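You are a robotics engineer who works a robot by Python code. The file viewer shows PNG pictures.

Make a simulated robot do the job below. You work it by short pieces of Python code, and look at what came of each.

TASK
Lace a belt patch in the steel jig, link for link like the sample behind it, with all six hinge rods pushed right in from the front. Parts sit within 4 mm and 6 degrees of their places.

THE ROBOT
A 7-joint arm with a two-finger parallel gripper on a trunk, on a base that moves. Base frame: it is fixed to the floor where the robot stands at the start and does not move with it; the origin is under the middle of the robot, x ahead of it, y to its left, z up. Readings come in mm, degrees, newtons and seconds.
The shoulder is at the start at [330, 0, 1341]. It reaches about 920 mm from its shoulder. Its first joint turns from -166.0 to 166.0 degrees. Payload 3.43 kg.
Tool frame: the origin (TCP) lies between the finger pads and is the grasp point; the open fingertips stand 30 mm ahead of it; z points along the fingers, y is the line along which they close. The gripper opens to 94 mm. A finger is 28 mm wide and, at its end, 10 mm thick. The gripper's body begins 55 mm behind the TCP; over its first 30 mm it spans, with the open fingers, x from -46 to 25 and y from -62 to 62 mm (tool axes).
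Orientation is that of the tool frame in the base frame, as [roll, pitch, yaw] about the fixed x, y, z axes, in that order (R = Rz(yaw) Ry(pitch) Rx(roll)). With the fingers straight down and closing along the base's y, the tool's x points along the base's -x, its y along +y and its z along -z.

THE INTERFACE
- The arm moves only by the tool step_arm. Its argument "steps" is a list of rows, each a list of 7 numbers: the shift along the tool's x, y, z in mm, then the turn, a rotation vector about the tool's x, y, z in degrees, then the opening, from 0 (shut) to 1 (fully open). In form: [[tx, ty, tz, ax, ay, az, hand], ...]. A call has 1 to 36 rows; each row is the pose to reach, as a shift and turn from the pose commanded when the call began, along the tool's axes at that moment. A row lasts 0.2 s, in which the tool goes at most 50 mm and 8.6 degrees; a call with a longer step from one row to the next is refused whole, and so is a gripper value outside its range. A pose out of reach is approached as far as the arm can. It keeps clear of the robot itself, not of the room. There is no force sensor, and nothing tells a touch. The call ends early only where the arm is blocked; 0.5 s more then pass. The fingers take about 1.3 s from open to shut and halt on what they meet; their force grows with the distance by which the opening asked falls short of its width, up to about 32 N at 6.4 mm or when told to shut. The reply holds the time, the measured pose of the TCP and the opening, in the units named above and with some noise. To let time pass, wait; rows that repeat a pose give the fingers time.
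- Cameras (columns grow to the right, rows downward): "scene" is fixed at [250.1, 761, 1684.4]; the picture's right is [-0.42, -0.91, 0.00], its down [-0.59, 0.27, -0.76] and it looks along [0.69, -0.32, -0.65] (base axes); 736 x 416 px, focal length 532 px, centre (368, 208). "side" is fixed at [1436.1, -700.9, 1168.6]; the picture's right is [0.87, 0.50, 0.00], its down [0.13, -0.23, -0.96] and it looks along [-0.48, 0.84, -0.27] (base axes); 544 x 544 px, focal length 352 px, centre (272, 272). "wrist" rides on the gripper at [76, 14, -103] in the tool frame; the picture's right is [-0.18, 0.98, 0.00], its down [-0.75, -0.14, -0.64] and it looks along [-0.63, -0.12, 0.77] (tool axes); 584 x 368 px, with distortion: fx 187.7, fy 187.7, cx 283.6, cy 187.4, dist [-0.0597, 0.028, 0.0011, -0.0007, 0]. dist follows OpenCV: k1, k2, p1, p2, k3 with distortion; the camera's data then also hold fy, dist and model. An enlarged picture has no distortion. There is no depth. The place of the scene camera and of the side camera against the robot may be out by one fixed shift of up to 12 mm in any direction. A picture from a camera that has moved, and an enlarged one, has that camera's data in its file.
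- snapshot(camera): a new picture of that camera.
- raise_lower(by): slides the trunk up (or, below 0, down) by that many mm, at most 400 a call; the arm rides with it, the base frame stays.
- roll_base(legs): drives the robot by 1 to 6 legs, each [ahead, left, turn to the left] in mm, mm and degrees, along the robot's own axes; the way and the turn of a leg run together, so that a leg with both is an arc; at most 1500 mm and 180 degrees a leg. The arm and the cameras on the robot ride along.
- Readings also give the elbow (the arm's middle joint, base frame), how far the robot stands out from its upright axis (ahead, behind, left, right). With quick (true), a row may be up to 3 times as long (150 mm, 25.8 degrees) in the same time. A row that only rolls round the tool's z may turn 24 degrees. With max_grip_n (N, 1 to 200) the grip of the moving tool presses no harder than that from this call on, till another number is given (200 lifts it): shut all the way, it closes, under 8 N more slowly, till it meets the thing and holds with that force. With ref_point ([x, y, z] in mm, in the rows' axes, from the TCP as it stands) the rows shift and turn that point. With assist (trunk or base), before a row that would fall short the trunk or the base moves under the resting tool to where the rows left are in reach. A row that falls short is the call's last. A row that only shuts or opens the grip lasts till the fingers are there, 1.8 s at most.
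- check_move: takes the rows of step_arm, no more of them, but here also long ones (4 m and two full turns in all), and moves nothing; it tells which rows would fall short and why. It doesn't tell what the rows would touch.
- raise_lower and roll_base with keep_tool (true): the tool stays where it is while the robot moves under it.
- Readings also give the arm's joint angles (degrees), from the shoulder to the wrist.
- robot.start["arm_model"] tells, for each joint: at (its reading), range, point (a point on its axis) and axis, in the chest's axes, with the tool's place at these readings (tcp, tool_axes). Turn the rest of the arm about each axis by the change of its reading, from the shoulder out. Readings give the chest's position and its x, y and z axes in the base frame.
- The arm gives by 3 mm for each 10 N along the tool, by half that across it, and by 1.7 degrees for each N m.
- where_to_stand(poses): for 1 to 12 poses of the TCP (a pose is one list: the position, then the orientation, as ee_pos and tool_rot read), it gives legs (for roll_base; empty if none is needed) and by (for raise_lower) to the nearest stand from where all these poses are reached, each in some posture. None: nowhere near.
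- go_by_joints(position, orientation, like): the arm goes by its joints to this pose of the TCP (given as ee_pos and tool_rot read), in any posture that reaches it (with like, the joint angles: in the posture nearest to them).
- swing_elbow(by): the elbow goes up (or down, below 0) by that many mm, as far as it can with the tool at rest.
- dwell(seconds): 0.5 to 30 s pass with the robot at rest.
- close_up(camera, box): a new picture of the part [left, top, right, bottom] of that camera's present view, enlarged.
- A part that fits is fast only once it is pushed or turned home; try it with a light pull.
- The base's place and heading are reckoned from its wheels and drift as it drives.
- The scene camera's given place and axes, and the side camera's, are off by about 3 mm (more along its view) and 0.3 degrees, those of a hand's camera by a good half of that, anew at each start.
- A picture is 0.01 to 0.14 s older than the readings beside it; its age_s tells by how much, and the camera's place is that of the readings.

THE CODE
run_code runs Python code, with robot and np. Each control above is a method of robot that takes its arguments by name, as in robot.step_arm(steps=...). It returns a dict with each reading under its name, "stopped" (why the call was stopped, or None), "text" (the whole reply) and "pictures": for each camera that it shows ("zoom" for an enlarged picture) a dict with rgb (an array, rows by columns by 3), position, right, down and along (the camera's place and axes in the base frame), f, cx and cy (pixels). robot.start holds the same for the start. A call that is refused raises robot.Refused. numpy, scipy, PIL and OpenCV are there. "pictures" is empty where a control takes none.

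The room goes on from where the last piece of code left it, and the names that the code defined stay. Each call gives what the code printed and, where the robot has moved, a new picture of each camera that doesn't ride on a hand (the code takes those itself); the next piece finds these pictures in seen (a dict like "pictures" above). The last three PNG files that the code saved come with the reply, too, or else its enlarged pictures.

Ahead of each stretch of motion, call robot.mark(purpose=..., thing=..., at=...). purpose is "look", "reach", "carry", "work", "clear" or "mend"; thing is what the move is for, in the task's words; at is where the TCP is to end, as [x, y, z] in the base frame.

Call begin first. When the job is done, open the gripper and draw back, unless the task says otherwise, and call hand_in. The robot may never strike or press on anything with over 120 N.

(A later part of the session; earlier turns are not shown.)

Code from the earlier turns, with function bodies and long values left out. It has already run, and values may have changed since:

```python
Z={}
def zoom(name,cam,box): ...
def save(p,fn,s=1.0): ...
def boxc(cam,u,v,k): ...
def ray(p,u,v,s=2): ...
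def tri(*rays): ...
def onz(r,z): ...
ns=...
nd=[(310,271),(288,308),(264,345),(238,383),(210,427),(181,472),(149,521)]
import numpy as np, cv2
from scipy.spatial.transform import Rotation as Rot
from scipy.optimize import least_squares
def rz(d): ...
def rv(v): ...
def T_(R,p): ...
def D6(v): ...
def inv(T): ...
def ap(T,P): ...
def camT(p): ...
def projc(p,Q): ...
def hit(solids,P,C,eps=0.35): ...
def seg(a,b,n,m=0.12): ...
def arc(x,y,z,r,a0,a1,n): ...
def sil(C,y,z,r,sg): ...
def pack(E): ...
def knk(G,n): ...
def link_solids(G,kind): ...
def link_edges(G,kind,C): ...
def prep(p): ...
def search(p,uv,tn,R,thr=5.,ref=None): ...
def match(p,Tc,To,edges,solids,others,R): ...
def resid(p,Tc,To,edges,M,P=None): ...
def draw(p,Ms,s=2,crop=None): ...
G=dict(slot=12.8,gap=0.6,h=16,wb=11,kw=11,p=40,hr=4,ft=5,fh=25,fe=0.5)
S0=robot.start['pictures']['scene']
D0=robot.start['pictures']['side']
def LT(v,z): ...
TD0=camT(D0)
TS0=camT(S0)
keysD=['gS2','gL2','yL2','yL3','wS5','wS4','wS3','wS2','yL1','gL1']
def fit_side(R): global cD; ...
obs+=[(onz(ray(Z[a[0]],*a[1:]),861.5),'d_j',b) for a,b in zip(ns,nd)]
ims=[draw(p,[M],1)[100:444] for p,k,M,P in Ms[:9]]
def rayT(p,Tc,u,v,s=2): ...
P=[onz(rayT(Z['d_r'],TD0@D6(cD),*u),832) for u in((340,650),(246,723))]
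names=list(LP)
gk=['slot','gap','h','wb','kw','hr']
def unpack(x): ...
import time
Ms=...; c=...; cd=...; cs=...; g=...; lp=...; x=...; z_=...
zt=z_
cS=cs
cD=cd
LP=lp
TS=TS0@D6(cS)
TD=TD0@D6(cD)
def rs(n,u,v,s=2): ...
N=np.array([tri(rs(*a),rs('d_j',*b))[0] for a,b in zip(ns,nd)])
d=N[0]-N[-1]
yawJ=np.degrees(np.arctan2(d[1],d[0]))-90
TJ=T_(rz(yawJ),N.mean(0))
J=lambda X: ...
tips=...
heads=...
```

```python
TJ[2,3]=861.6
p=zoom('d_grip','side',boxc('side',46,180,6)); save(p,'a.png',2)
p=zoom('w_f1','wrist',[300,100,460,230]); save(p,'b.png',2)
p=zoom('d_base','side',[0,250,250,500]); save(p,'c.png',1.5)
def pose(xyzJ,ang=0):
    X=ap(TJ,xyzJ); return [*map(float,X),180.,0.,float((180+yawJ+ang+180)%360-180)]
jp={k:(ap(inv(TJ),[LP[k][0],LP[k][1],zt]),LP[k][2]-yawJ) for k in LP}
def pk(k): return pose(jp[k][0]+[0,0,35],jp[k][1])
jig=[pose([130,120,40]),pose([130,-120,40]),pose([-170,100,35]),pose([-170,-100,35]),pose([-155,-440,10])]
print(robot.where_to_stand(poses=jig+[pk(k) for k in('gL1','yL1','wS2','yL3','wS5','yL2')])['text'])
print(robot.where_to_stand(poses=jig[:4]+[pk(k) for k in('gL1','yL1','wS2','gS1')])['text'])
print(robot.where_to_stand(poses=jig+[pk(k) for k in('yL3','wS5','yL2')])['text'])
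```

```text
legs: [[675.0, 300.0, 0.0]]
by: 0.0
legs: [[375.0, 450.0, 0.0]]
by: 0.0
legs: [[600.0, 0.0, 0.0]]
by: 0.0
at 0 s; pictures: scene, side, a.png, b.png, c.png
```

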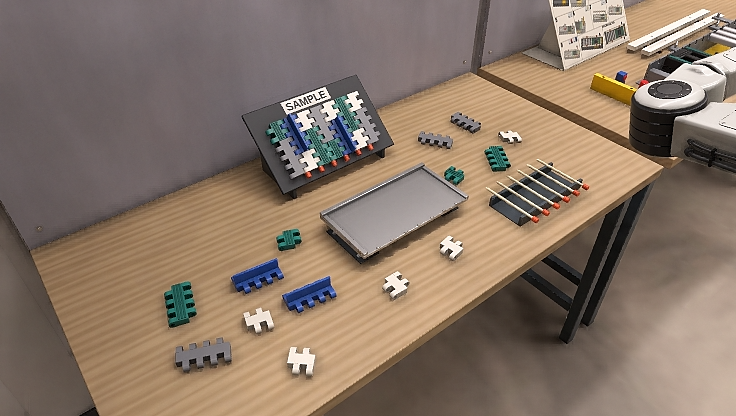

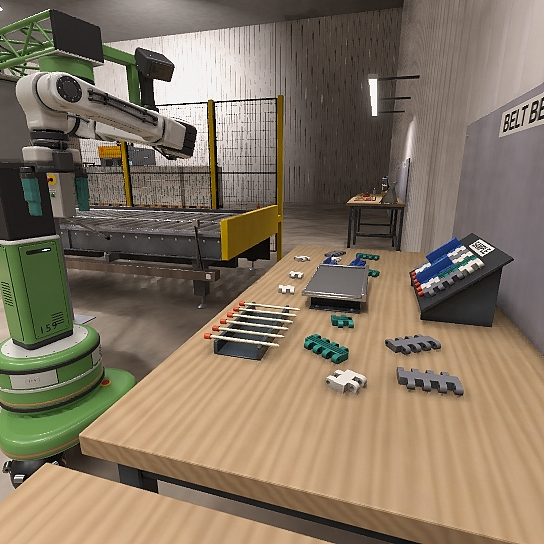

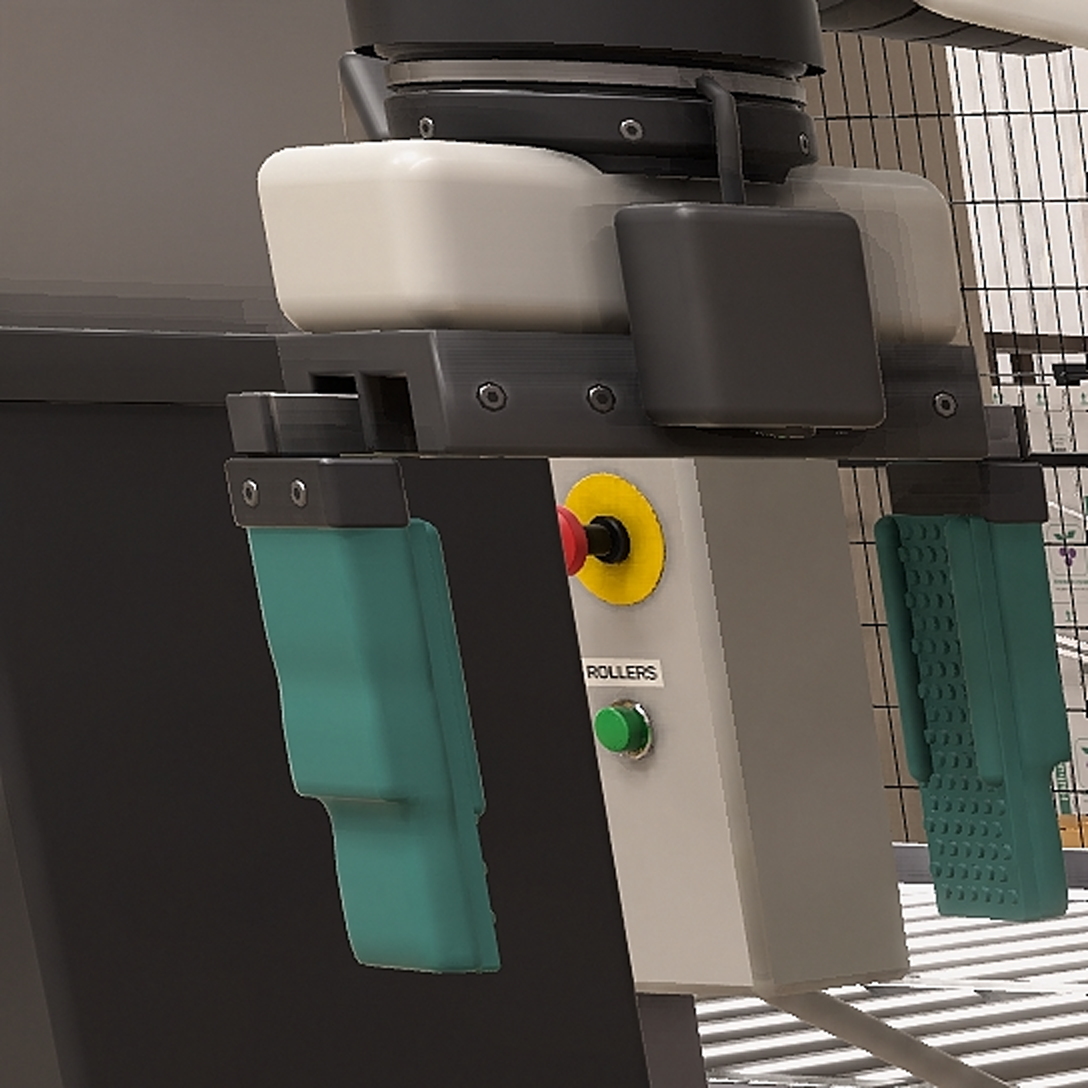

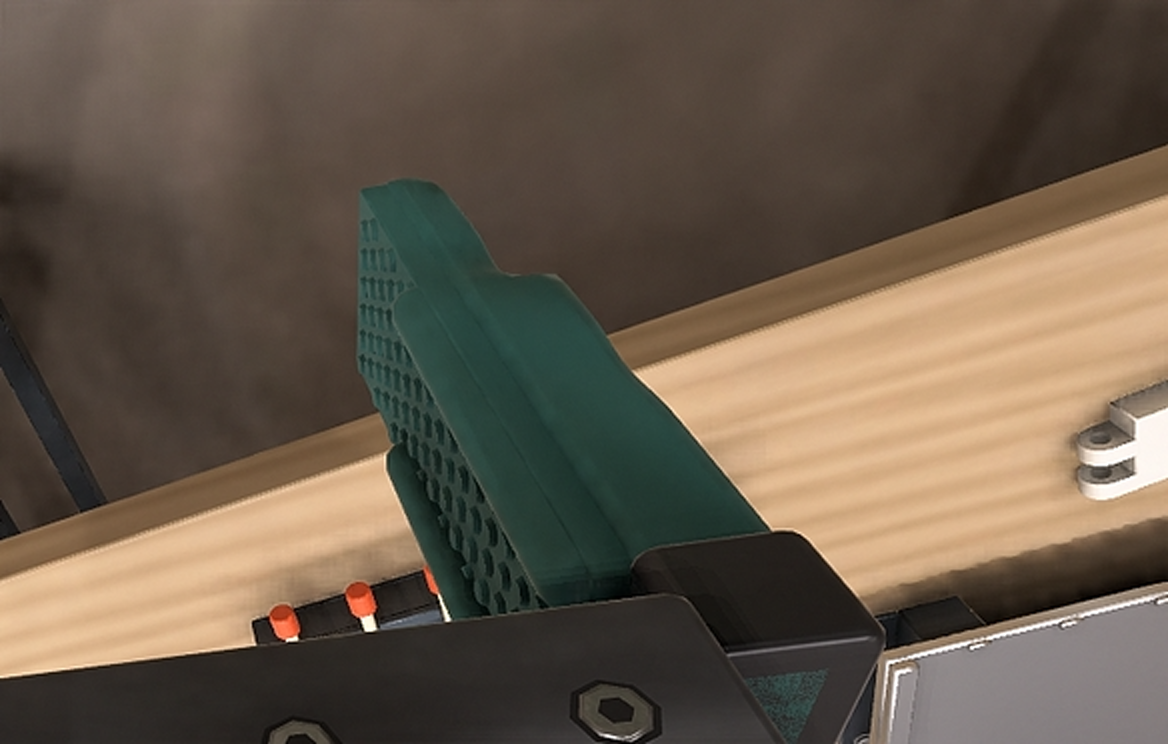

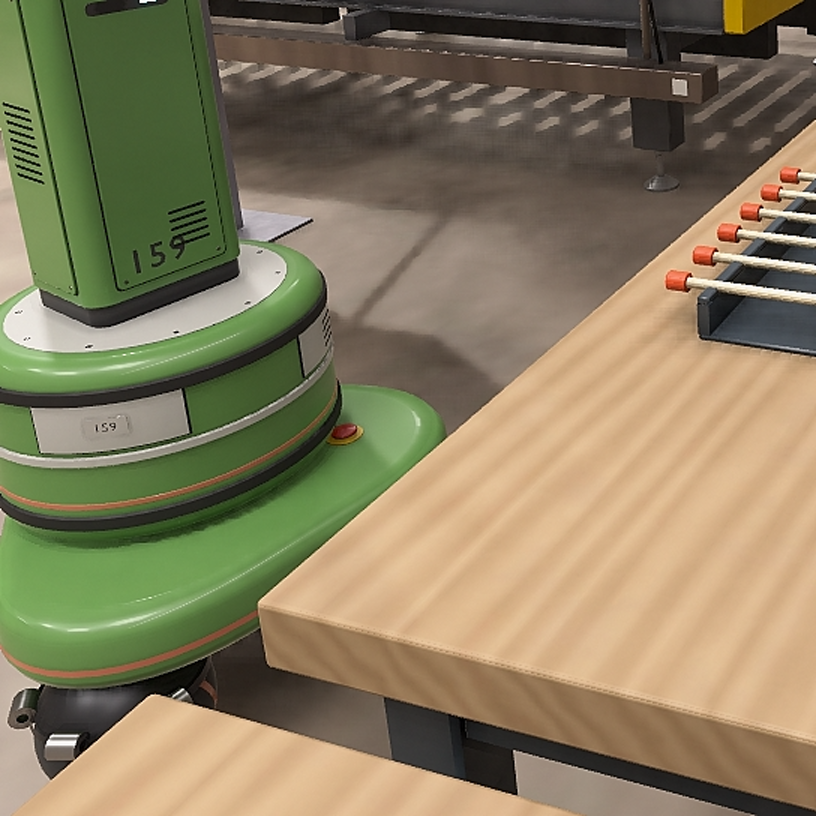

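```python
def RT(r): return T_(Rot.from_euler('xyz',r['tool_rot'],degrees=True).as_matrix(),r['ee_pos'])
rr=[robot.snapshot(camera='wrist') for i in range(6)]
print(rr[0].keys())
for r in rr:
    p=r['pictures']['wrist'];print(r.get('ee_pos'),r.get('tool_rot'),r.get('grip_width'),p['position'],p['along'])
Tt=RT(robot.start);X0=inv(Tt)@camT(robot.start['pictures']['wrist']);print(X0)
p=Z['w_f1']
for nm,uv in(('tip near',(360,192)),('tip far',(359,368))):
    o,d=rayT(p,X0,*uv);print(nm,o+d*(47.5-o[1])/d[1])
for nm,uv in(('tip outer',(437,184)),):
    o,d=rayT(p,X0,*uv);print(nm,o+d*(30-o[2])/d[2])
am=robot.start['arm_model'];q0=np.array(am['at']);AP=np.array(am['point']);AX=np.array(am['axis']);QR=np.array(am['range'])
AX/=np.linalg.norm(AX,axis=1)[:,None]
def fk(q):
    T=np.eye(4);pts=[];axs=[]
    for i in range(7):
        pts.append(ap(T,AP[i]));axs.append(T[:3,:3]@AX[i]);R=rv(AX[i]*(q[i]-q0[i]));T=T@T_(R,AP[i]-R@AP[i])
    return T@T_(np.array(am['tool_axes']).T,am['tcp']),np.array(pts),np.array(axs)
def ik(Tg,q,w=0.02):
    qs=q.copy()
    def f(q):
        T,pts,_=fk(q);return np.r_[T[:3,3]-Tg[:3,3],np.degrees(Rot.from_matrix(T[:3,:3]@Tg[:3,:3].T).as_rotvec())*5,w*(q[2]-90)*3,w*(q-qs)*.1]
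    s=least_squares(f,np.clip(q,QR[:,0]+1,QR[:,1]-1),bounds=(QR[:,0],QR[:,1]));return s.x,np.linalg.norm(s.fun[:6])
def graspT(ztip=5.): return T_(np.array([[0,1,0],[1,0,0],[0,0,-1.]]).T,[-6.25,-26.7,ztip+30])
def Jl(k): return inv(TJ)@LT(LP[k],zt)
def rodT(x,y,z): return T_(np.diag([-1.,1,-1]),[x,y,z])
def survey(sh,items):
    Tc=T_(np.eye(3),sh)
    for nm,T in items:
        q,e=ik(inv(Tc)@T,q0);print(nm.ljust(8),np.round(q),round(e,1),'elbow',np.round(fk(q)[1][3]+sh))
A=[(k,Jl(k)@graspT()) for k in('gS1','yL1','bL1','wS1','wS2','gL1','wS3','wS4','bL2','gS2','yL2')]+[('r1b',T_(np.eye(3),[128,120,0])@graspT()),('r1f',T_(np.eye(3),[53,120,0])@graspT()),('r2f',T_(np.eye(3),[28,80,40])@graspT()),('r5b',T_(np.eye(3),[128,-40,0])@graspT())]
survey(np.array([-290,110,479.]),A)
B=[(k,Jl(k)@graspT()) for k in('yL2','yL3','gS2','gL2','wS5','wS4','wS3','bL2')]+[('r4b',T_(np.eye(3),[103,0,0])@graspT()),('r6f',T_(np.eye(3),[28,-80,40])@graspT()),('rod1',rodT(-150,-240,10)),('rod6',rodT(-150,-440,10)),('in1',rodT(-165,100,35)),('in6',rodT(-165,-100,35))]
print();survey(np.array([-290,-250,479.]),B)
```

```text
dict_keys(['stopped', 'text', 'taken', 'pictures'])
None None None [ 570.4 -246.9 1224.8] [ 0.63 -0.12 -0.77]
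None None None [ 570.4 -246.9 1224.8] [ 0.63 -0.12 -0.77]
None None None [ 570.4 -246.9 1224.8] [ 0.63 -0.12 -0.77]
None None None [ 570.4 -246.9 1224.8] [ 0.63 -0.12 -0.77]
None None None [ 570.4 -246.9 1224.8] [ 0.63 -0.12 -0.77]
None None None [ 570.4 -246.9 1224.8] [ 0.63 -0.12 -0.77]
[[  -0.18   -0.75   -0.63   75.22]
 [   0.98   -0.14   -0.12   13.47]
 [  -0.     -0.64    0.77 -102.1 ]
 [   0.      0.      0.      1.  ]]
tip near [ 7.86 47.5  37.09]
tip far [-20.87  47.5   35.95]
tip outer [10.54 55.75 30.  ]
gS1      [-65.  51.  90.  82. -51. -85.  95.] 0.0 elbow [-136.  357.  246.]
yL1      [-94.  57.  90.  68. -59. -79.  45.] 0.0 elbow [-273.  424.  279.]
bL1      [-75.  55.  90.  75. -56. -81.   5.] 0.0 elbow [-176.  394.  266.]
wS1      [-98.  47.  90.  88. -47. -89.  24.] 0.0 elbow [-289.  385.  227.]
wS2      [-144.   27.  102.  112.  -27. -105.   76.] 0.0 elbow [-398.  234.  145.]
gL1      [-73.  62.  90.  50. -68. -73. 126.] 0.0 elbow [-160.  414.  307.]
wS3      [-93.  51. 129. 127. -37. -90.  43.] 0.0 elbow [-276.  384.  227.]
wS4      [-54.  39. 115. 118. -35. -98.   7.] 0.0 elbow [-133.  267.  180.]
bL2      [-104.   29.   90.  105.  -30. -102.   15.] 0.0 elbow [-298.  295.  156.]
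gS2      [  6.  60.  90.  59. -64. -75.  10.] 0.0 elbow [ 26.  41. 295.]
yL2      [ 44.  68. -98.  23.  86. -62.  38.] 51.5 elbow [ -20. -103.  337.]
r1b      [-59.  48.  90.  99. -48. -96.  52.] 0.0 elbow [-115.  326.  231.]
r1f      [ -81.   24.   91.  116.  -27. -113.   68.] 0.0 elbow [-229.  254.  141.]
r2f      [ -70.   33.   93.  122.  -37. -115.   49.] 0.0 elbow [-187.  287.  168.]
r5b      [-32.  54.  90.  91. -54. -91.  31.] 0.0 elbow [-16. 234. 259.]

yL2      [-23.  62.  90.  50. -68. -73.  26.] 0.0 elbow [  27. -157.  307.]
yL3      [ -1.  65.  90.  34. -75. -69.  51.] 0.0 elbow [  46. -281.  321.]
gS2      [-62.  41.  90.  96. -41. -95.  46.] 0.0 elbow [-145.  -54.  198.]
gL2      [-44.  39.  90.  98. -39. -96.  72.] 0.0 elbow [ -97. -118.  189.]
wS5      [-11.  58.  90.  66. -60. -78. -32.] 0.0 elbow [  26. -225.  284.]
wS4      [-133.   37.  113.  117.  -34.  -99.   90.] 0.0 elbow [-409.  -74.  173.]
wS3      [-123.   43.   90.   94.  -43.  -93.  121.] 0.0 elbow [-395.  -18.  206.]
bL2      [-77.  65.  90.  25. -79. -68.  59.] 0.0 elbow [-180.   71.  325.]
r4b      [-85.  53.  90.  91. -53. -91.  84.] 0.0 elbow [-227.   44.  258.]
r6f      [ -98.   40.   90.  117.  -43. -110.   79.] 0.0 elbow [-284.  -10.  194.]
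rod1     [-97.  59. 137. 137. -36. -87. -55.] 0.0 elbow [-301.   53.  263.]
rod6     [-40.  45. 120. 126. -38. -97. -96.] 0.0 elbow [ -77. -115.  205.]
in1      [-140.   39.   90.  108.  -40. -104.   39.] 0.0 elbow [-446.  -72.  191.]
in6      [-143.   52.  125.  134.  -40.  -96.   -0.] 0.0 elbow [-495.  -60.  233.]
at 0 s; pictures: none, as the robot has not moved
```

```python
p=zoom('w_fR','wrist',boxc('wrist',352,155,6)); save(p,'a.png',2)
p=zoom('w_fL','wrist',boxc('wrist',218,178,6)); save(p,'b.png',2)
print({a:b for a,b in p.items() if a!='rgb'})
print(rr[0]['text'],rr[0]['taken'])
```

```text
{'position': array([ 570.4, -246.9, 1224.8]), 'right': array([0.19, 0.98, 0.  ]), 'down': array([ 0.75, -0.14,  0.64]), 'along': array([ 0.63, -0.12, -0.77]), 'f': 1099.3, 'cx': 682.9, 'cy': 242.8, 'age_s': 0.031}
taken
at 0 s; pictures: a.png, b.png
```

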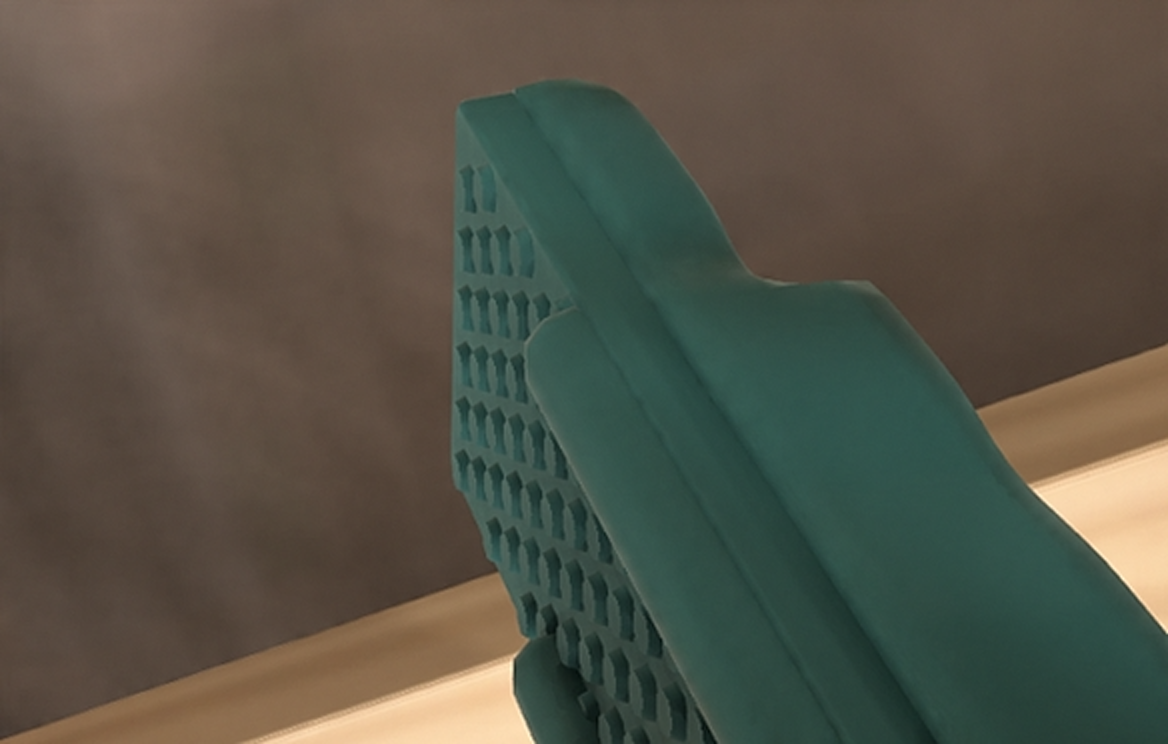

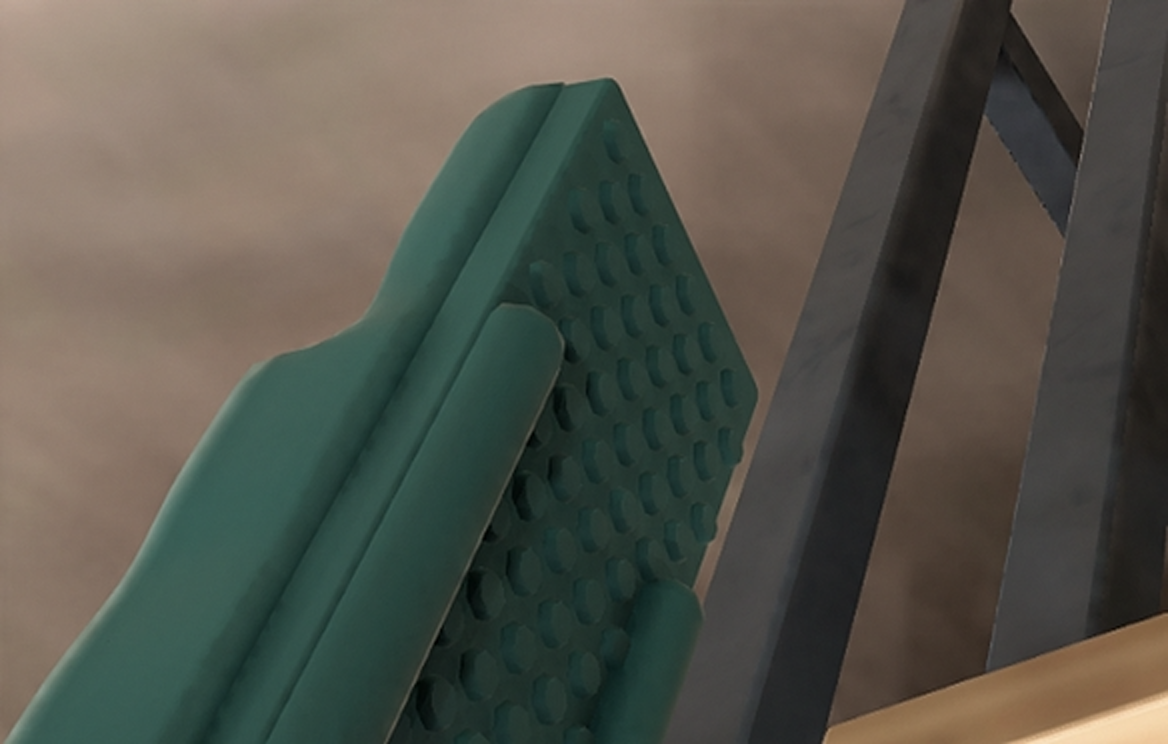

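```python
C4=[('w_fR',(457,103),(1,1)),('w_fR',(452,487),(-1,1)),('w_fL',(612,77),(1,-1)),('w_fL',(759,397),(-1,-1))]
for n,uv,s in C4:
    o,d=rayT(Z[n],X0,*uv);print(n,o+d*(30-o[2])/d[2])
for n,uv in(('w_fR',(515,92)),('w_fR',(612,90)),('w_fL',(565,84)),('w_fL',(490,108))):
    o,d=rayT(Z[n],X0,*uv);print('outer',n,o+d*(30-o[2])/d[2])
for hy in(47,47.5,48):
    def f(v):
        Xc=T_(X0[:3,:3],X0[:3,3]+v[:3]);return np.concatenate([projc(Z[n],ap(inv(Xc),[[s[0]*v[3],s[1]*hy,30]]))[0]-np.array(uv)/2 for n,uv,s in C4])
    s_=least_squares(f,[0,0,0,13]);print(hy,s_.x,s_.fun)
print(robot.check_move(steps=[[0,0,0,0,0,0,1]])['text'])
```

```text
w_fR [11.66 45.71 30.  ]
w_fR [-17.45  45.78  30.  ]
w_fL [ 11.48 -50.36  30.  ]
w_fL [-16.35 -50.35  30.  ]
outer w_fR [11.73 49.28 30.  ]
outer w_fR [10.74 55.27 30.  ]
outer w_fL [ 11.56 -53.71  30.  ]
outer w_fL [ 10.76 -59.53  30.  ]
47 [ 0.96  2.    2.91 13.93] [ 0.06  0.69 -0.4  -3.02 -0.59 -0.53  1.01  2.98]
47.5 [ 1.77  2.16  1.54 14.08] [ 0.06  0.69 -0.4  -3.02 -0.59 -0.53  1.01  2.98]
48 [ 2.58  2.33  0.16 14.23] [ 0.06  0.69 -0.4  -3.02 -0.59 -0.53  1.01  2.98]
every row is in reach
at 0 s; pictures: scene, side
```

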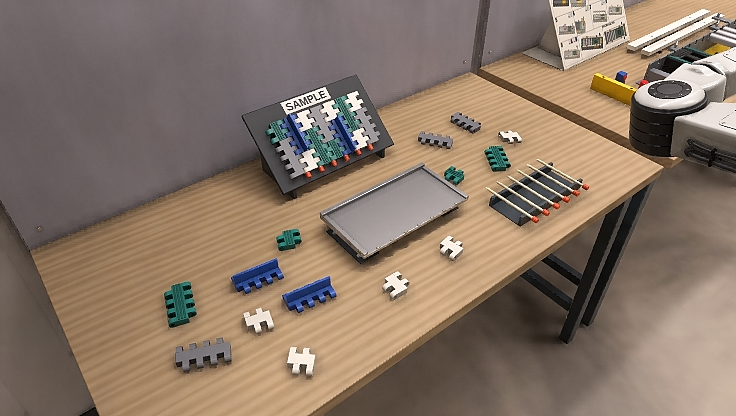

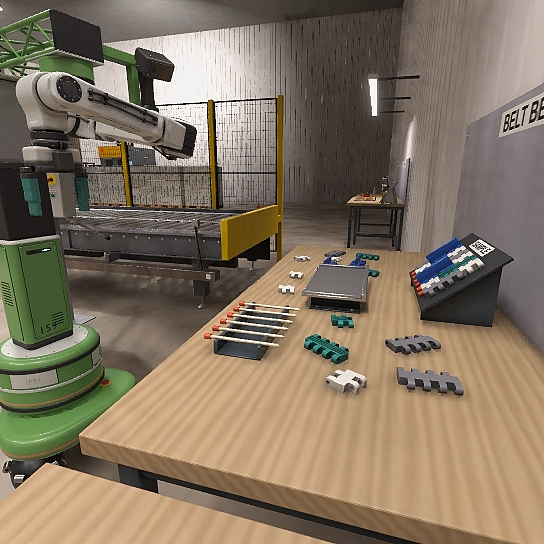

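```python
X=T_(X0[:3,:3],X0[:3,3]+[2.3,2.3,0.3])
TJr=TJ.copy()           # jig frame in the robot's readings
LJ={k:Jl(k) for k in LP}  # loose links in the jig frame
St=dict(cmd=None,last=robot.start,log=[])
def tool(xyz,ang): # tool pose in J; ang = heading of the tool's x in J
    return T_(rz(ang)@np.diag([1.,-1,-1]),xyz)
def yaw_of(T): return np.degrees(np.arctan2(T[1,0],T[0,0]))
def show(T): return np.r_[T[:3,3],Rot.from_matrix(T[:3,:3]).as_euler('xyz',degrees=True)]
def v6(T): return np.r_[T[:3,3],np.degrees(Rot.from_matrix(T[:3,:3]).as_rotvec())]
def drive(axisJ):
    x,y,h=St['last']['robot x, y, heading'];tgt=ap(TJr,[axisJ[0],axisJ[1],0]);dh=yaw_of(TJr)-h
    d=rz(-h-dh/2)@np.r_[tgt[:2]-[x,y],0];th=np.radians(dh)/2
    if abs(th)>1e-4: d=d*th/np.sin(th)
    leg=[float(d[0]),float(d[1]),float(dh)];print('leg',leg)
    r=robot.roll_base(legs=[leg]);St['last']=r;St['cmd']=RT(r);print(r['text']);return r
tg=ap(TJr,[-710+645,150-260,261])
robot.mark(purpose='reach',thing='short green link for the first row',at=[float(v) for v in tg])
r=drive([-710,150])
print(show(inv(TJr)@RT(r)))
```

```text
leg [322.4823959097042, 223.6505076151827, 13.648956257150964]
time: 3.5
ee_pos: [984.6, 158.5, 1121.6]
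tool_rot: [-180.0, 0.1, -166.1]
grip_width: 93.9
joint angles: [-15.6, 78.2, 82.4, 110.2, -81.4, -101.0, -93.1]
elbow: [951.6, 481.6, 1267.6]
trunk travel left (down, up): [-536.0, 74.0]
robot x, y, heading: [292.6, 258.0, 13.8]
stands out: [781.0, 450.0, 342.0, 340.0]
chest position: [615.0, 334.8, 1339.8]
chest axes: [[0.9709, 0.2394, -0.0003], [-0.2394, 0.9709, 0.0], [0.0003, 0.0001, 1.0]]
[ -64.45 -108.39  260.   -180.      0.1  -179.65]
at 4 s; pictures: scene, side
```

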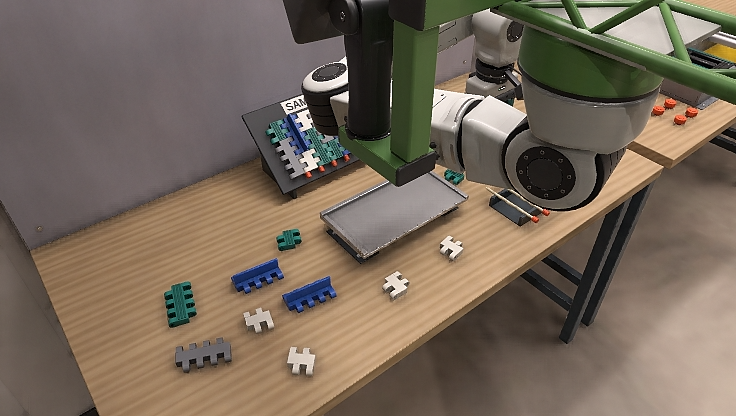

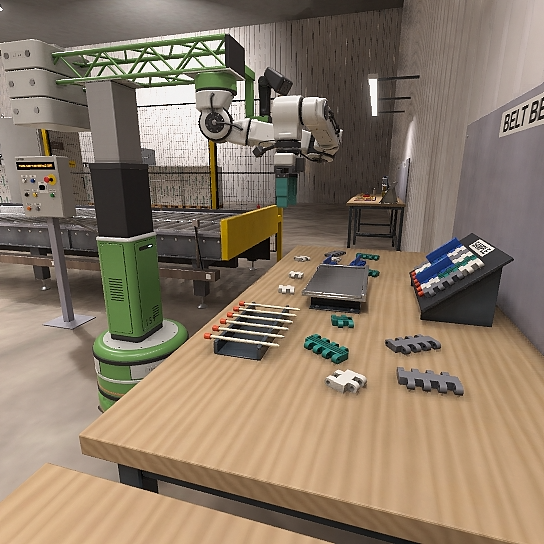

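```python
def grip_solids(w):
    S=[('b',(-46,-66,-130),(17,66,-55))]
    for s in(1,-1):
        for (a,b,z0,z1,hx) in((-0.5,11.5,-1,30.5,15.5),(-2.5,20,-45,2,17.5),(2,28,-56,-42,19)):
            ys=sorted([s*(w/2+a),s*(w/2+b)]);S.append(('b',(-hx,ys[0],z0),(hx,ys[1],z1)))
    return S
def wproj(Q):
    W=robot.start['pictures']['wrist'];return projc(W,Q)
def wzoom(Pt,kmax=6,marg=8):
    "zoom of the wrist camera round points given in the tool frame"
    uv=wproj(ap(inv(X),Pt));lo=np.maximum(uv.min(0)-marg,0);hi=np.minimum(uv.max(0)+marg,[584,368]);c=(lo+hi)/2
    k=min(kmax,584/max(hi[0]-lo[0],1),368/max(hi[1]-lo[1],1));k=max(k,1.01);w,h=584/k,368/k
    c=np.clip(c,[w/2,h/2],[584-w/2,368-h/2])
    return robot.close_up(camera='wrist',box=[float(c[0]-w/2),float(c[1]-h/2),float(c[0]+w/2),float(c[1]+h/2)])['pictures']['zoom']
def corners(k):
    hl=50 if k[1]=='L' else 25;return np.array([[a,b,c] for a in(-hl,hl) for b in(-28,28) for c in(0,16)],float)
w=robot.snapshot(camera='wrist')['pictures']['wrist'];Tt=RT(St['last'])
print(inv(Tt)@camT(w)-X0)
im=cv2.resize(w['rgb'],None,fx=2.5,fy=2.5,interpolation=cv2.INTER_CUBIC)
for k in LJ:
    To=inv(Tt)@TJr@LJ[k];C=ap(inv(To),X[:3,3]);P,_,W=link_edges(G,k,C);P=P[(W>0)&~hit(link_solids(G,k),P,C)];Pt=ap(To,P);Pt=Pt[~hit(grip_solids(94),Pt,X[:3,3])]
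    Q=ap(inv(X),Pt);Q=Q[Q[:,2]>30]
    for u,v in wproj(Q)[::3]:
        if 0<u<584 and 0<v<368: cv2.circle(im,(int(u*2.5),int(v*2.5)),1,(255,0,255),-1)
save(im,'a.png')
```

```text
[[-0.   -0.    0.    1.03]
 [-0.   -0.   -0.   -0.12]
 [-0.    0.    0.   -0.73]
 [ 0.    0.    0.    0.  ]]
at 4 s; pictures: a.png
```

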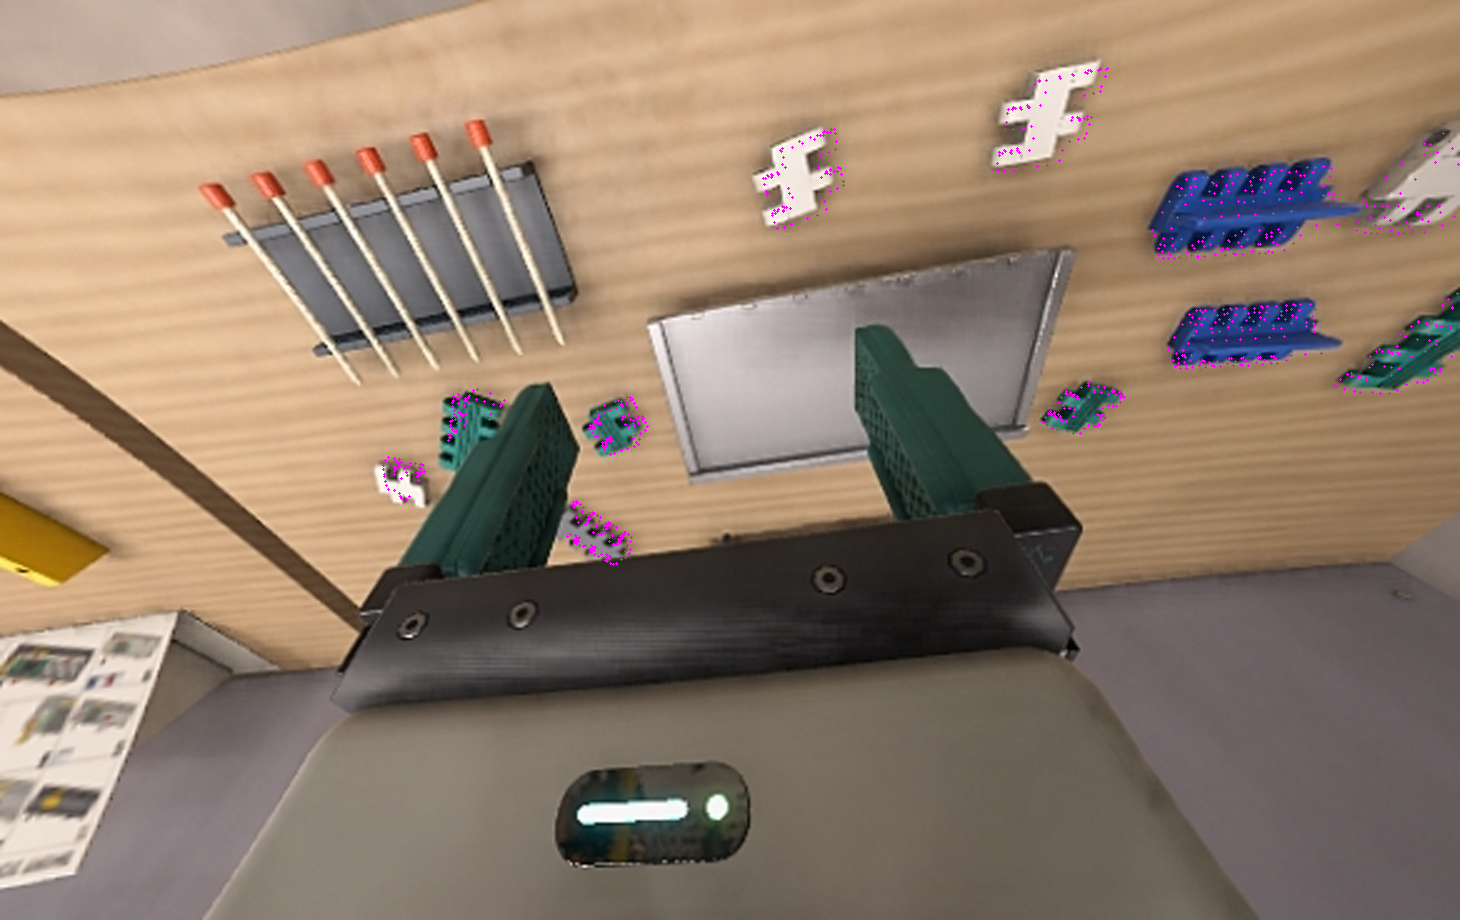

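```python
def fit_group(pics,T0,objs,occl,Rs,prior=None,verbose=False):
    """pics: list of (picture, camera pose in frame F). T0: group pose in F. objs: list of (T in group, edges(C), solids). occl: list of (T in F, solids)."""
    T=T0.copy()
    for R in Rs:
        Ms=[]
        for p,Tc in pics:
            for i,(To,ed,so) in enumerate(objs):
                Q=ap(inv(Tc)@T@To,[[0,0,0]])
                M=match(p,Tc,T@To,ed,so,occl+[(T@T2,s2) for j,(T2,_,s2) in enumerate(objs) if j!=i and np.linalg.norm(T2[:3,3]-To[:3,3])<200],R)
                if M['nv']: Ms.append((p,Tc,To,M,ed(M['C'])[0]))
        sg=np.array(prior if prior is not None else [20,20,20,5,5,5.])
        f=lambda v:np.concatenate([resid(p,Tc,T@D6(v)@To,None,M,P) for p,Tc,To,M,P in Ms]+[v6(inv(T0)@T@D6(v))/sg])
        s=least_squares(f,np.zeros(6),loss='cauchy',f_scale=max(R/4,.6));T=T@D6(s.x)
        n=sum(len(m[3]['idx']) for m in Ms);nv=sum(m[3]['nv'] for m in Ms);e=np.median(np.abs(s.fun[:-6]))
        if verbose: print(R,s.x,n,nv,round(e,2))
    return T,dict(n=n,nv=nv,e=round(float(e),2),Ms=Ms)
def lobj(k,T=np.eye(4)): return (T,lambda C:link_edges(G,k,C),link_solids(G,k))
I4=np.eye(4)
ks=['wS3','wS4','bL1','bL2','gS1','gS2','wS5']
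T0=inv(Tt)@TJr;occ=[(I4,grip_solids(94))]
T1,inf=fit_group([(w,X)],T0,[lobj(k,LJ[k]) for k in ks],occ,[5,4,3,2,1.5],prior=[20,20,20,.5,.5,.5],verbose=True)
zs=[wzoom(ap(T1@LJ[k],corners(k))) for k in ks]
T2,inf=fit_group([(z,X) for z in zs],T1,[lobj(k,LJ[k]) for k in ks],occ,[8,5,3,3],verbose=True)
print('shift of jig',v6(inv(TJr)@Tt@T2))
for k,z in zip(ks,zs):
    Tk,i2=fit_group([(z,X)],T2@LJ[k],[lobj(k)],occ,[5,3,3],prior=[9,9,.01,.01,.01,5]);print(k,v6(inv(LJ[k])@inv(T2)@Tk),i2['n'],i2['e'])
ims=[draw(z,[m[3] for m in inf['Ms'] if m[0] is z],1) for z in zs[:6]]
save(np.vstack([np.hstack(ims[i*3:i*3+3]) for i in range(2)]),'a.png')
Wv1=dict(T=T2,Tt=Tt,zs=zs,ks=ks,cam=camT(w))
zj=[wzoom(ap(T2,[[0,y,0],[160,y,0],[0,y+s,0],[160,y+s,10]])) for y,s in((160,-120),(-160,120))];Wv1['zj']=zj
save(zj[0],'b.png',2);save(zj[1],'c.png',2)
```

```text
5 [-3.76 -6.38  1.45  0.1  -0.24  0.4 ] 1919 1946 0.51
4 [-0.56 -0.6   1.74 -0.23 -0.03 -0.01] 1962 1964 0.26
3 [-0.01  0.03  0.18 -0.04 -0.01  0.01] 1958 1967 0.24
2 [-0.01 -0.02 -0.05  0.01 -0.01 -0.  ] 1927 1967 0.24
1.5 [ 0.01 -0.02 -0.04  0.   -0.   -0.  ] 1869 1967 0.22
8 [-0.11 -0.29  0.57  0.02  0.07  0.  ] 2017 2047 0.38
5 [-0.04 -0.04  0.05  0.    0.    0.  ] 2000 2048 0.3
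3 [-0.02 -0.    0.03 -0.   -0.    0.  ] 1989 2048 0.26
3 [-0. -0.  0.  0.  0.  0.] 1995 2048 0.26
shift of jig [-4.52 -7.33  3.93 -0.14 -0.22  0.4 ]
wS3 [-0.02 -0.13  0.    0.   -0.    0.01] 225 0.4
wS4 [-0.   -0.05 -0.    0.   -0.   -0.07] 226 0.16
bL1 [-0.09 -0.22 -0.   -0.    0.   -0.03] 403 0.25
bL2 [ 0.03  0.05 -0.   -0.    0.   -0.01] 443 0.2
gS1 [-0.13 -0.06 -0.    0.    0.   -0.02] 230 0.16
gS2 [ 0.1   0.   -0.   -0.   -0.   -0.07] 239 0.15
wS5 [-0.01  0.17 -0.   -0.    0.   -0.16] 152 0.2
at 4 s; pictures: a.png, b.png, c.png
```

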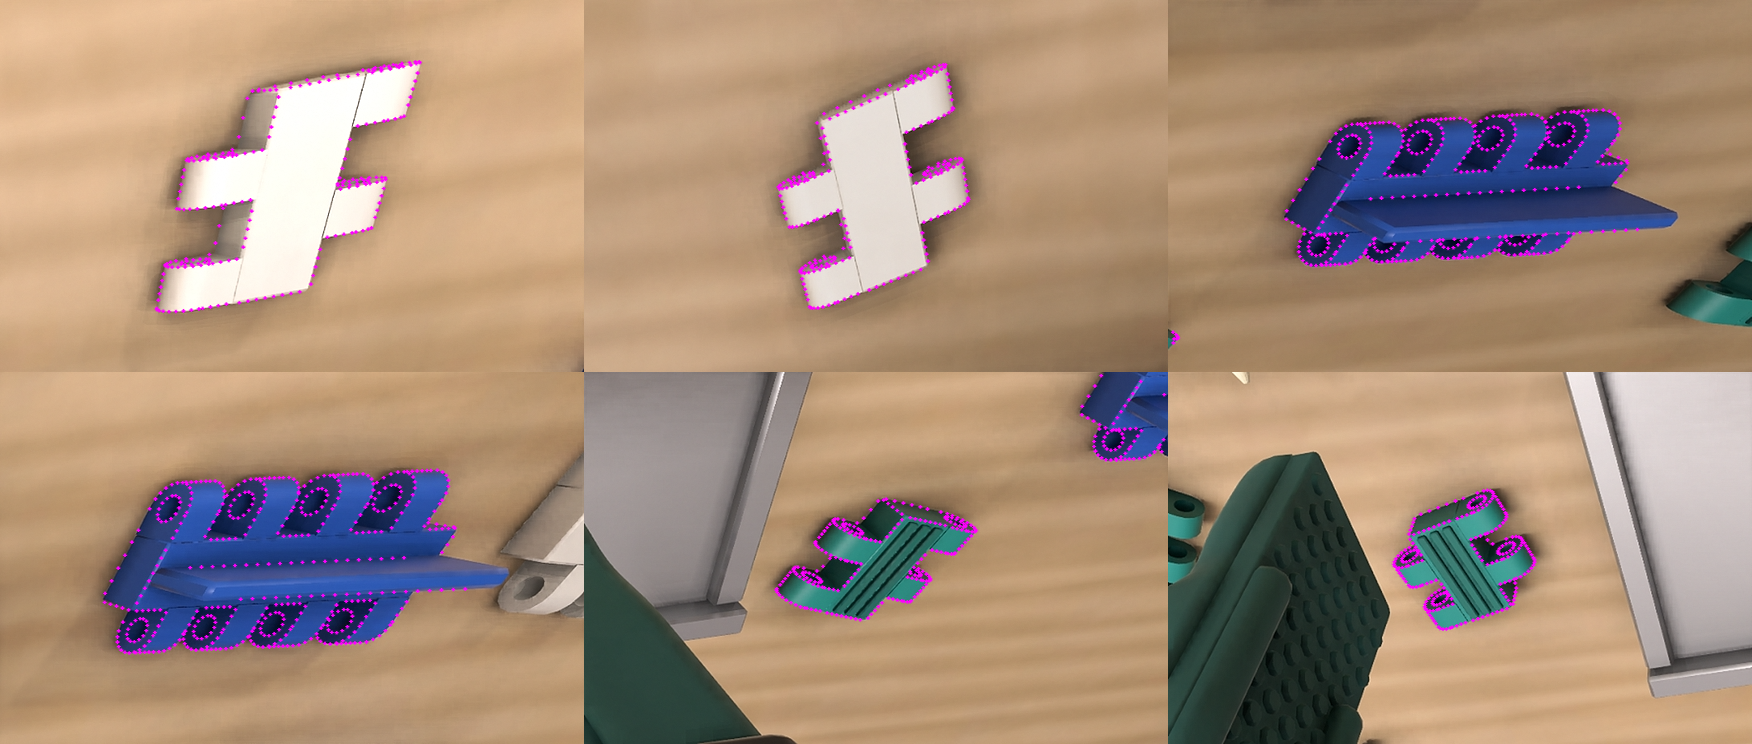

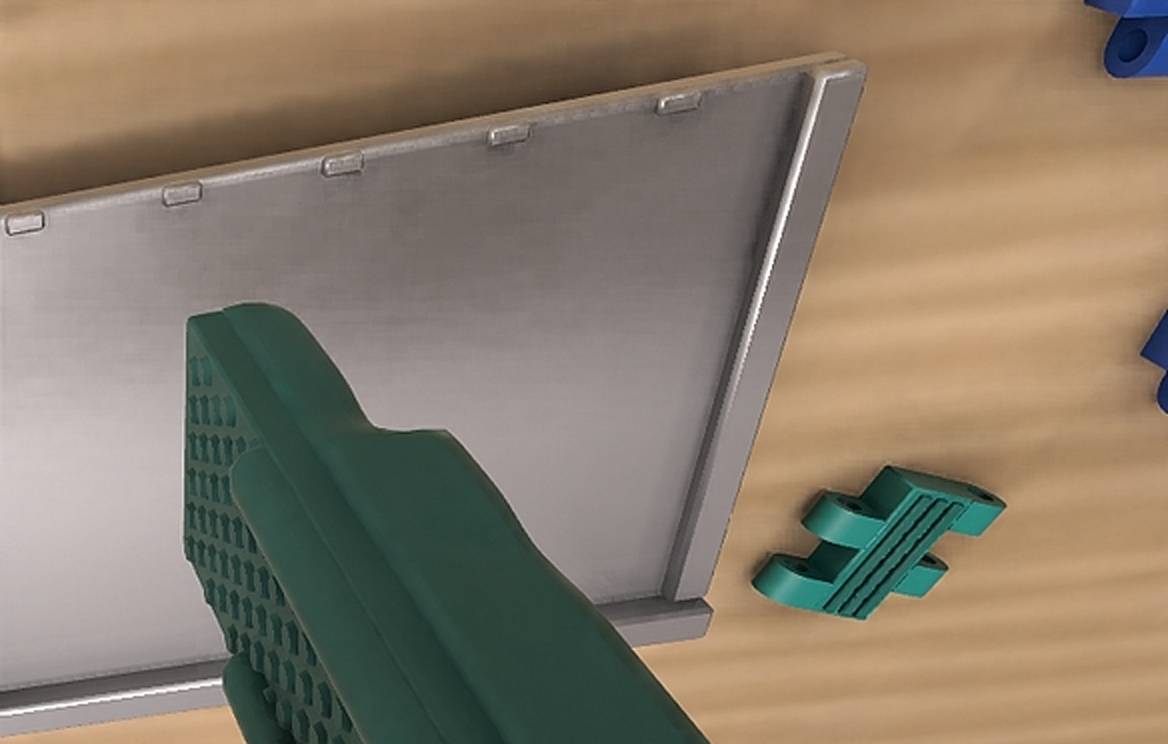

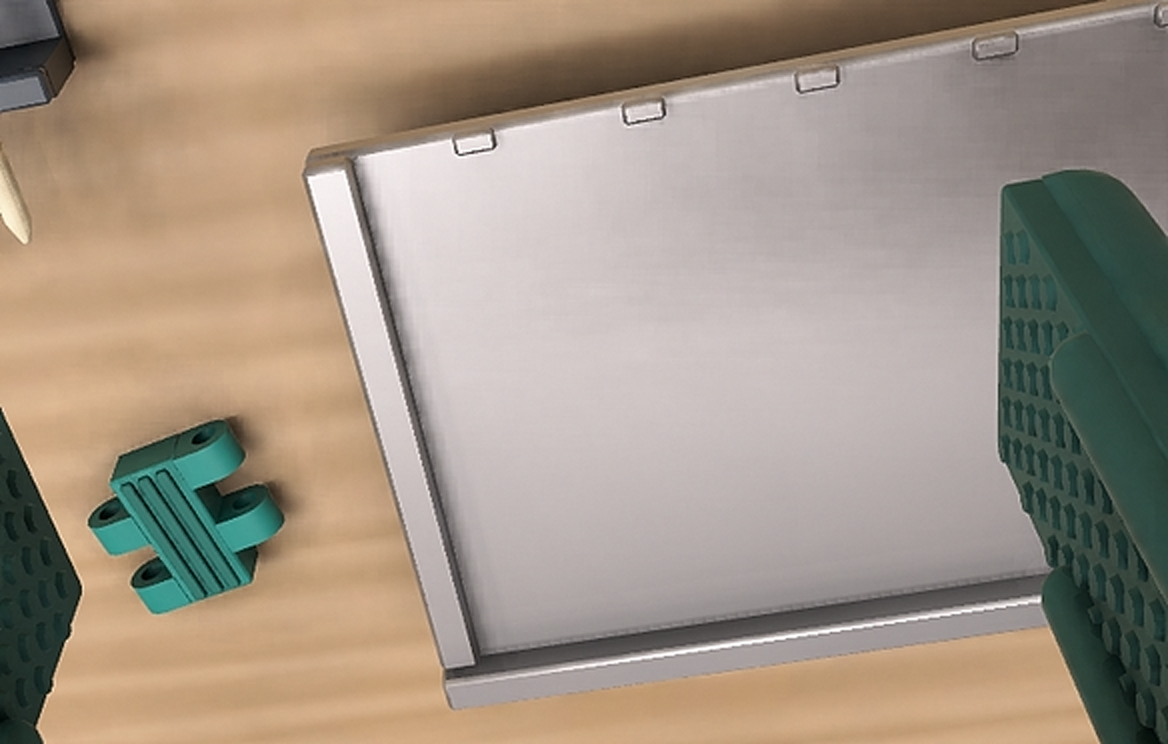

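```python
CJ=inv(T2)@X; SJ=inv(TJ)@TS; DJ=inv(TJ)@TD
rw=lambda i,u,v:rayT(zj[i],CJ,u,v)
rj=lambda n,u,v:rayT(Z[n],SJ if n[0]=='s' else DJ,u,v)
nw=[(0,678,102),(0,508,134),(0,342,164),(0,182,194),(1,817,79),(1,644,111),(1,475,143)]
for a,b,c in zip(nw,ns,nd): print('nub',*tri(rw(*a),rj(*b),rj('d_j',*c)))
def plane_line(r1,r2,r3,r4):
    n1=np.cross(r1[1],r2[1]);o,d=r3;a=o+d*((r1[0]-o)@n1)/(d@n1);o,d=r4;b=o+d*((r1[0]-o)@n1)/(d@n1);return a,b
print('back floor line',plane_line(rj('s_j2',0,446),rj('s_j2',703,104),rw(1,480,655),rw(1,1045,572)))
for z in(0,):
  print('back floor',onz(rw(1,480,655),z),onz(rw(1,1045,572),z),onz(rw(0,664,597),z),onz(rw(0,0,692),z),onz(rj('s_j2',0,446),z),onz(rj('s_j2',703,104),z))
  print('right wall floor',onz(rw(1,357,160),z),onz(rw(1,480,655),z),onz(rj('s_j2',1222,462),z))
  print('left wall floor',onz(rw(0,806,82),z),onz(rw(0,664,597),z),onz(rj('d_j',322,254),z),onz(rj('d_j',868,290),z))
print('right wall outer top',plane_line(rj('s_j2',738,69),rj('s_j2',1260,422),rw(1,305,178),rw(1,442,668)))
print('back wall outer top',plane_line(rj('s_j2',0,359),rj('s_j2',697,24),rayT(Z['d_j'],DJ,880,602),rayT(Z['d_j'],DJ,917,250)))
print('corner',tri(rw(1,455,709),rj('s_j2',699,24),rj('d_j',880,602)))
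print('side wall in side view',[ (lambda o,d:o+d*(-159.5-o[1])/d[1])(*rj('d_j',u,v)) for u,v in((400,574),(400,606),(400,645),(855,600),(855,650))])
```

```text
nub [ -0.08 119.55   2.37] 0.5341722967051956
nub [ 0.09 79.6   2.05] 0.46919096711272695
nub [ 0.06 39.83  1.96] 0.5237735279274984
nub [-0.11  0.23  2.23] 0.3365590025884977
nub [ -0.12 -39.85   2.03] 0.35554932801427963
nub [ -0.09 -79.57   2.11] 0.3652776335260449
nub [  -0.11 -119.48    2.11] 0.35607217415580256
back floor line (array([ 160.77, -150.6 ,   -7.53]), array([149.24,  14.41,   6.43]))
back floor [ 154.64 -149.27    0.  ] [154.48  16.24   0.  ] [155.9  151.39   0.  ] [155.11 -57.02   0.  ] [155.82  38.98  -0.  ] [ 153.42 -151.2     0.  ]
right wall floor [  -0.36 -147.76    0.  ] [ 154.64 -149.27    0.  ] [  -0.72 -150.67    0.  ]
left wall floor [  1.54 150.29   0.  ] [155.9  151.39   0.  ] [ -1.46 149.22   0.  ] [153.32 152.48   0.  ]
right wall outer top (array([  -0.81, -159.71,    6.31]), array([ 152.96, -160.36,    5.52]))
back wall outer top (array([ 165.51, -156.86,   10.62]), array([165.86, 148.86,  13.5 ]))
corner (array([ 165.04, -159.09,   11.16]), np.float64(0.526323831531034))
side wall in side view [array([  63.35, -159.5 ,    7.96]), array([  63.67, -159.5 ,    0.55]), array([  64.05, -159.5 ,   -8.53]), array([ 160.36, -159.5 ,   11.44]), array([ 161.13, -159.5 ,    0.19])]
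at 4 s; pictures: none, as the robot has not moved
```

```python
def level(T,ref):
    "level frame with the same yaw that agrees with T at the point ref"
    R=rz(yaw_of(T));return T_(R,ap(T,ref)-R@np.array(ref,float))
TJr=level(Tt@T2,[50,50,-30])
OPEN=14.6/94
def rows_to(Ts,ops):
    Ti=inv(St['cmd']);return [[*map(float,v6(Ti@T)),float(o)] for T,o in zip(Ts,ops)]
def run(Ts,ops,**kw):
    if np.isscalar(ops): ops=[ops]*len(Ts)
    r=robot.step_arm(steps=rows_to(Ts,ops),**kw);St['cmd']=Ts[-1].copy();St['last']=r;St['open']=ops[-1]
    e=v6(inv(St['cmd'])@RT(r));St['log'].append((St['cmd'],RT(r)))
    print('t',r['time'],'J',show(inv(TJr)@RT(r)),'err',e,'w',r['grip_width'],'q',np.round(r['joint angles']),'stopped',r['stopped'])
    if r['stopped'] or np.linalg.norm(e[:3])>4: print(r['text']); raise RuntimeError('move fell short')
    return r
def sm(t): t=np.clip(t,0,1);return t*t*(3-2*t)
def path(T0,T1,vias=(),rad=35,vmax=44,acc=14,wmax=7.6,turn=(0,1),v0=None):
    "rows along a polyline with rounded corners; the turn is spread over the part 'turn' (mm from the start, mm before the end)"
    W=[T0[:3,3]]+[np.array(v,float) for v in vias]+[T1[:3,3]];pts=[W[0]]
    for i in range(1,len(W)-1):
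        a,b,c=W[i-1],W[i],W[i+1];la,lc=np.linalg.norm(b-a),np.linalg.norm(c-b)
        r_=rad[i-1] if not np.isscalar(rad) else (rad,rad)
        ra=min(r_[0],la*(1 if i==1 else .5));rc=min(r_[1],lc*(1 if i==len(W)-2 else .5))
        p0=b+(a-b)/max(la,1e-6)*ra;p2=b+(c-b)/max(lc,1e-6)*rc
        pts+=list(np.linspace(pts[-1],p0,40)[1:]);t=np.linspace(0,1,30)[1:,None];pts+=list((1-t)**2*p0+2*t*(1-t)*b+t*t*p2)
    pts+=list(np.linspace(pts[-1],W[-1],40)[1:]);pts=np.array(pts)
    s=np.r_[0,np.cumsum(np.linalg.norm(np.diff(pts,axis=0),axis=1)+1e-9)];L=s[-1]
    ss=np.linspace(0,L,400);pts=np.stack([np.interp(ss,s,pts[:,i]) for i in range(3)],1)
    rvec=Rot.from_matrix(T0[:3,:3].T@T1[:3,:3]).as_rotvec();ang=np.degrees(np.linalg.norm(rvec))
    a,b=(turn[0],L-turn[1]) if turn!=(0,1) else (0,L)
    u=np.clip((ss-a)/max(b-a,1e-6),0,1);u=.5*u+.5*sm(u)
    ds=L/399;v=np.minimum(vmax,wmax/np.maximum(np.gradient(u)*ang/ds,1e-9))
    d1=np.gradient(pts,ds,axis=0);kap=np.linalg.norm(np.gradient(d1,ds,axis=0),axis=1);v=np.minimum(v,np.sqrt(acc*1.6/np.maximum(kap,1e-6)).clip(8))
    v[0]=v[-1]=0.5
    for i in range(1,400): v[i]=min(v[i],np.sqrt(v[i-1]**2+2*acc*ds))
    for i in range(398,-1,-1): v[i]=min(v[i],np.sqrt(v[i+1]**2+2*acc*ds))
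    t=np.r_[0,np.cumsum(2*ds/(v[1:]+v[:-1]))];n=int(np.ceil(t[-1]));tt=np.linspace(0,t[-1],n+1)[1:]
    Ts=[T_(T0[:3,:3]@Rot.from_rotvec(rvec*np.interp(x,t,u)).as_matrix(),[np.interp(x,t,pts[:,i]) for i in range(3)]) for x in tt]
    Ts[-1]=T1.copy();return Ts
def up(T,dz): return T_(T[:3,:3],T[:3,3]+[0,0,dz])
def mark(purpose,thing,T): robot.mark(purpose=purpose,thing=thing,at=[round(float(v),1) for v in T[:3,3]])
NM={'gS':'short green link','gL':'long green link','yL':'long grey link','wS':'short white link','bL':'blue link with a flight'}
k='gS1';Tg=TJr@LJ[k]@graspT(5);Th=up(Tg,32)
Ts=path(St['cmd'],Th,vias=[Th[:3,3]+[0,0,70]],rad=[(150,60)],turn=(0,25))
print(len(Ts));ops=list(1+(OPEN-1)*sm(np.arange(1,len(Ts)+1)/10))
c=robot.check_move(steps=rows_to(Ts,ops));print(c['text'])
if c['text'].startswith('every'):
    mark('reach',NM['gS'],Tg);r=run(Ts,ops)
```

```text
19
every row is in reach
t 8.0 J [ 159.04  218.87   22.3  -180.      0.3    66.75] err [-0.99 -1.64 -0.31 -0.   -0.3  -0.07] w 15.1 q [-45.  71. 103.  66. -77. -70.  88.] stopped None
at 8 s; pictures: scene, side
```

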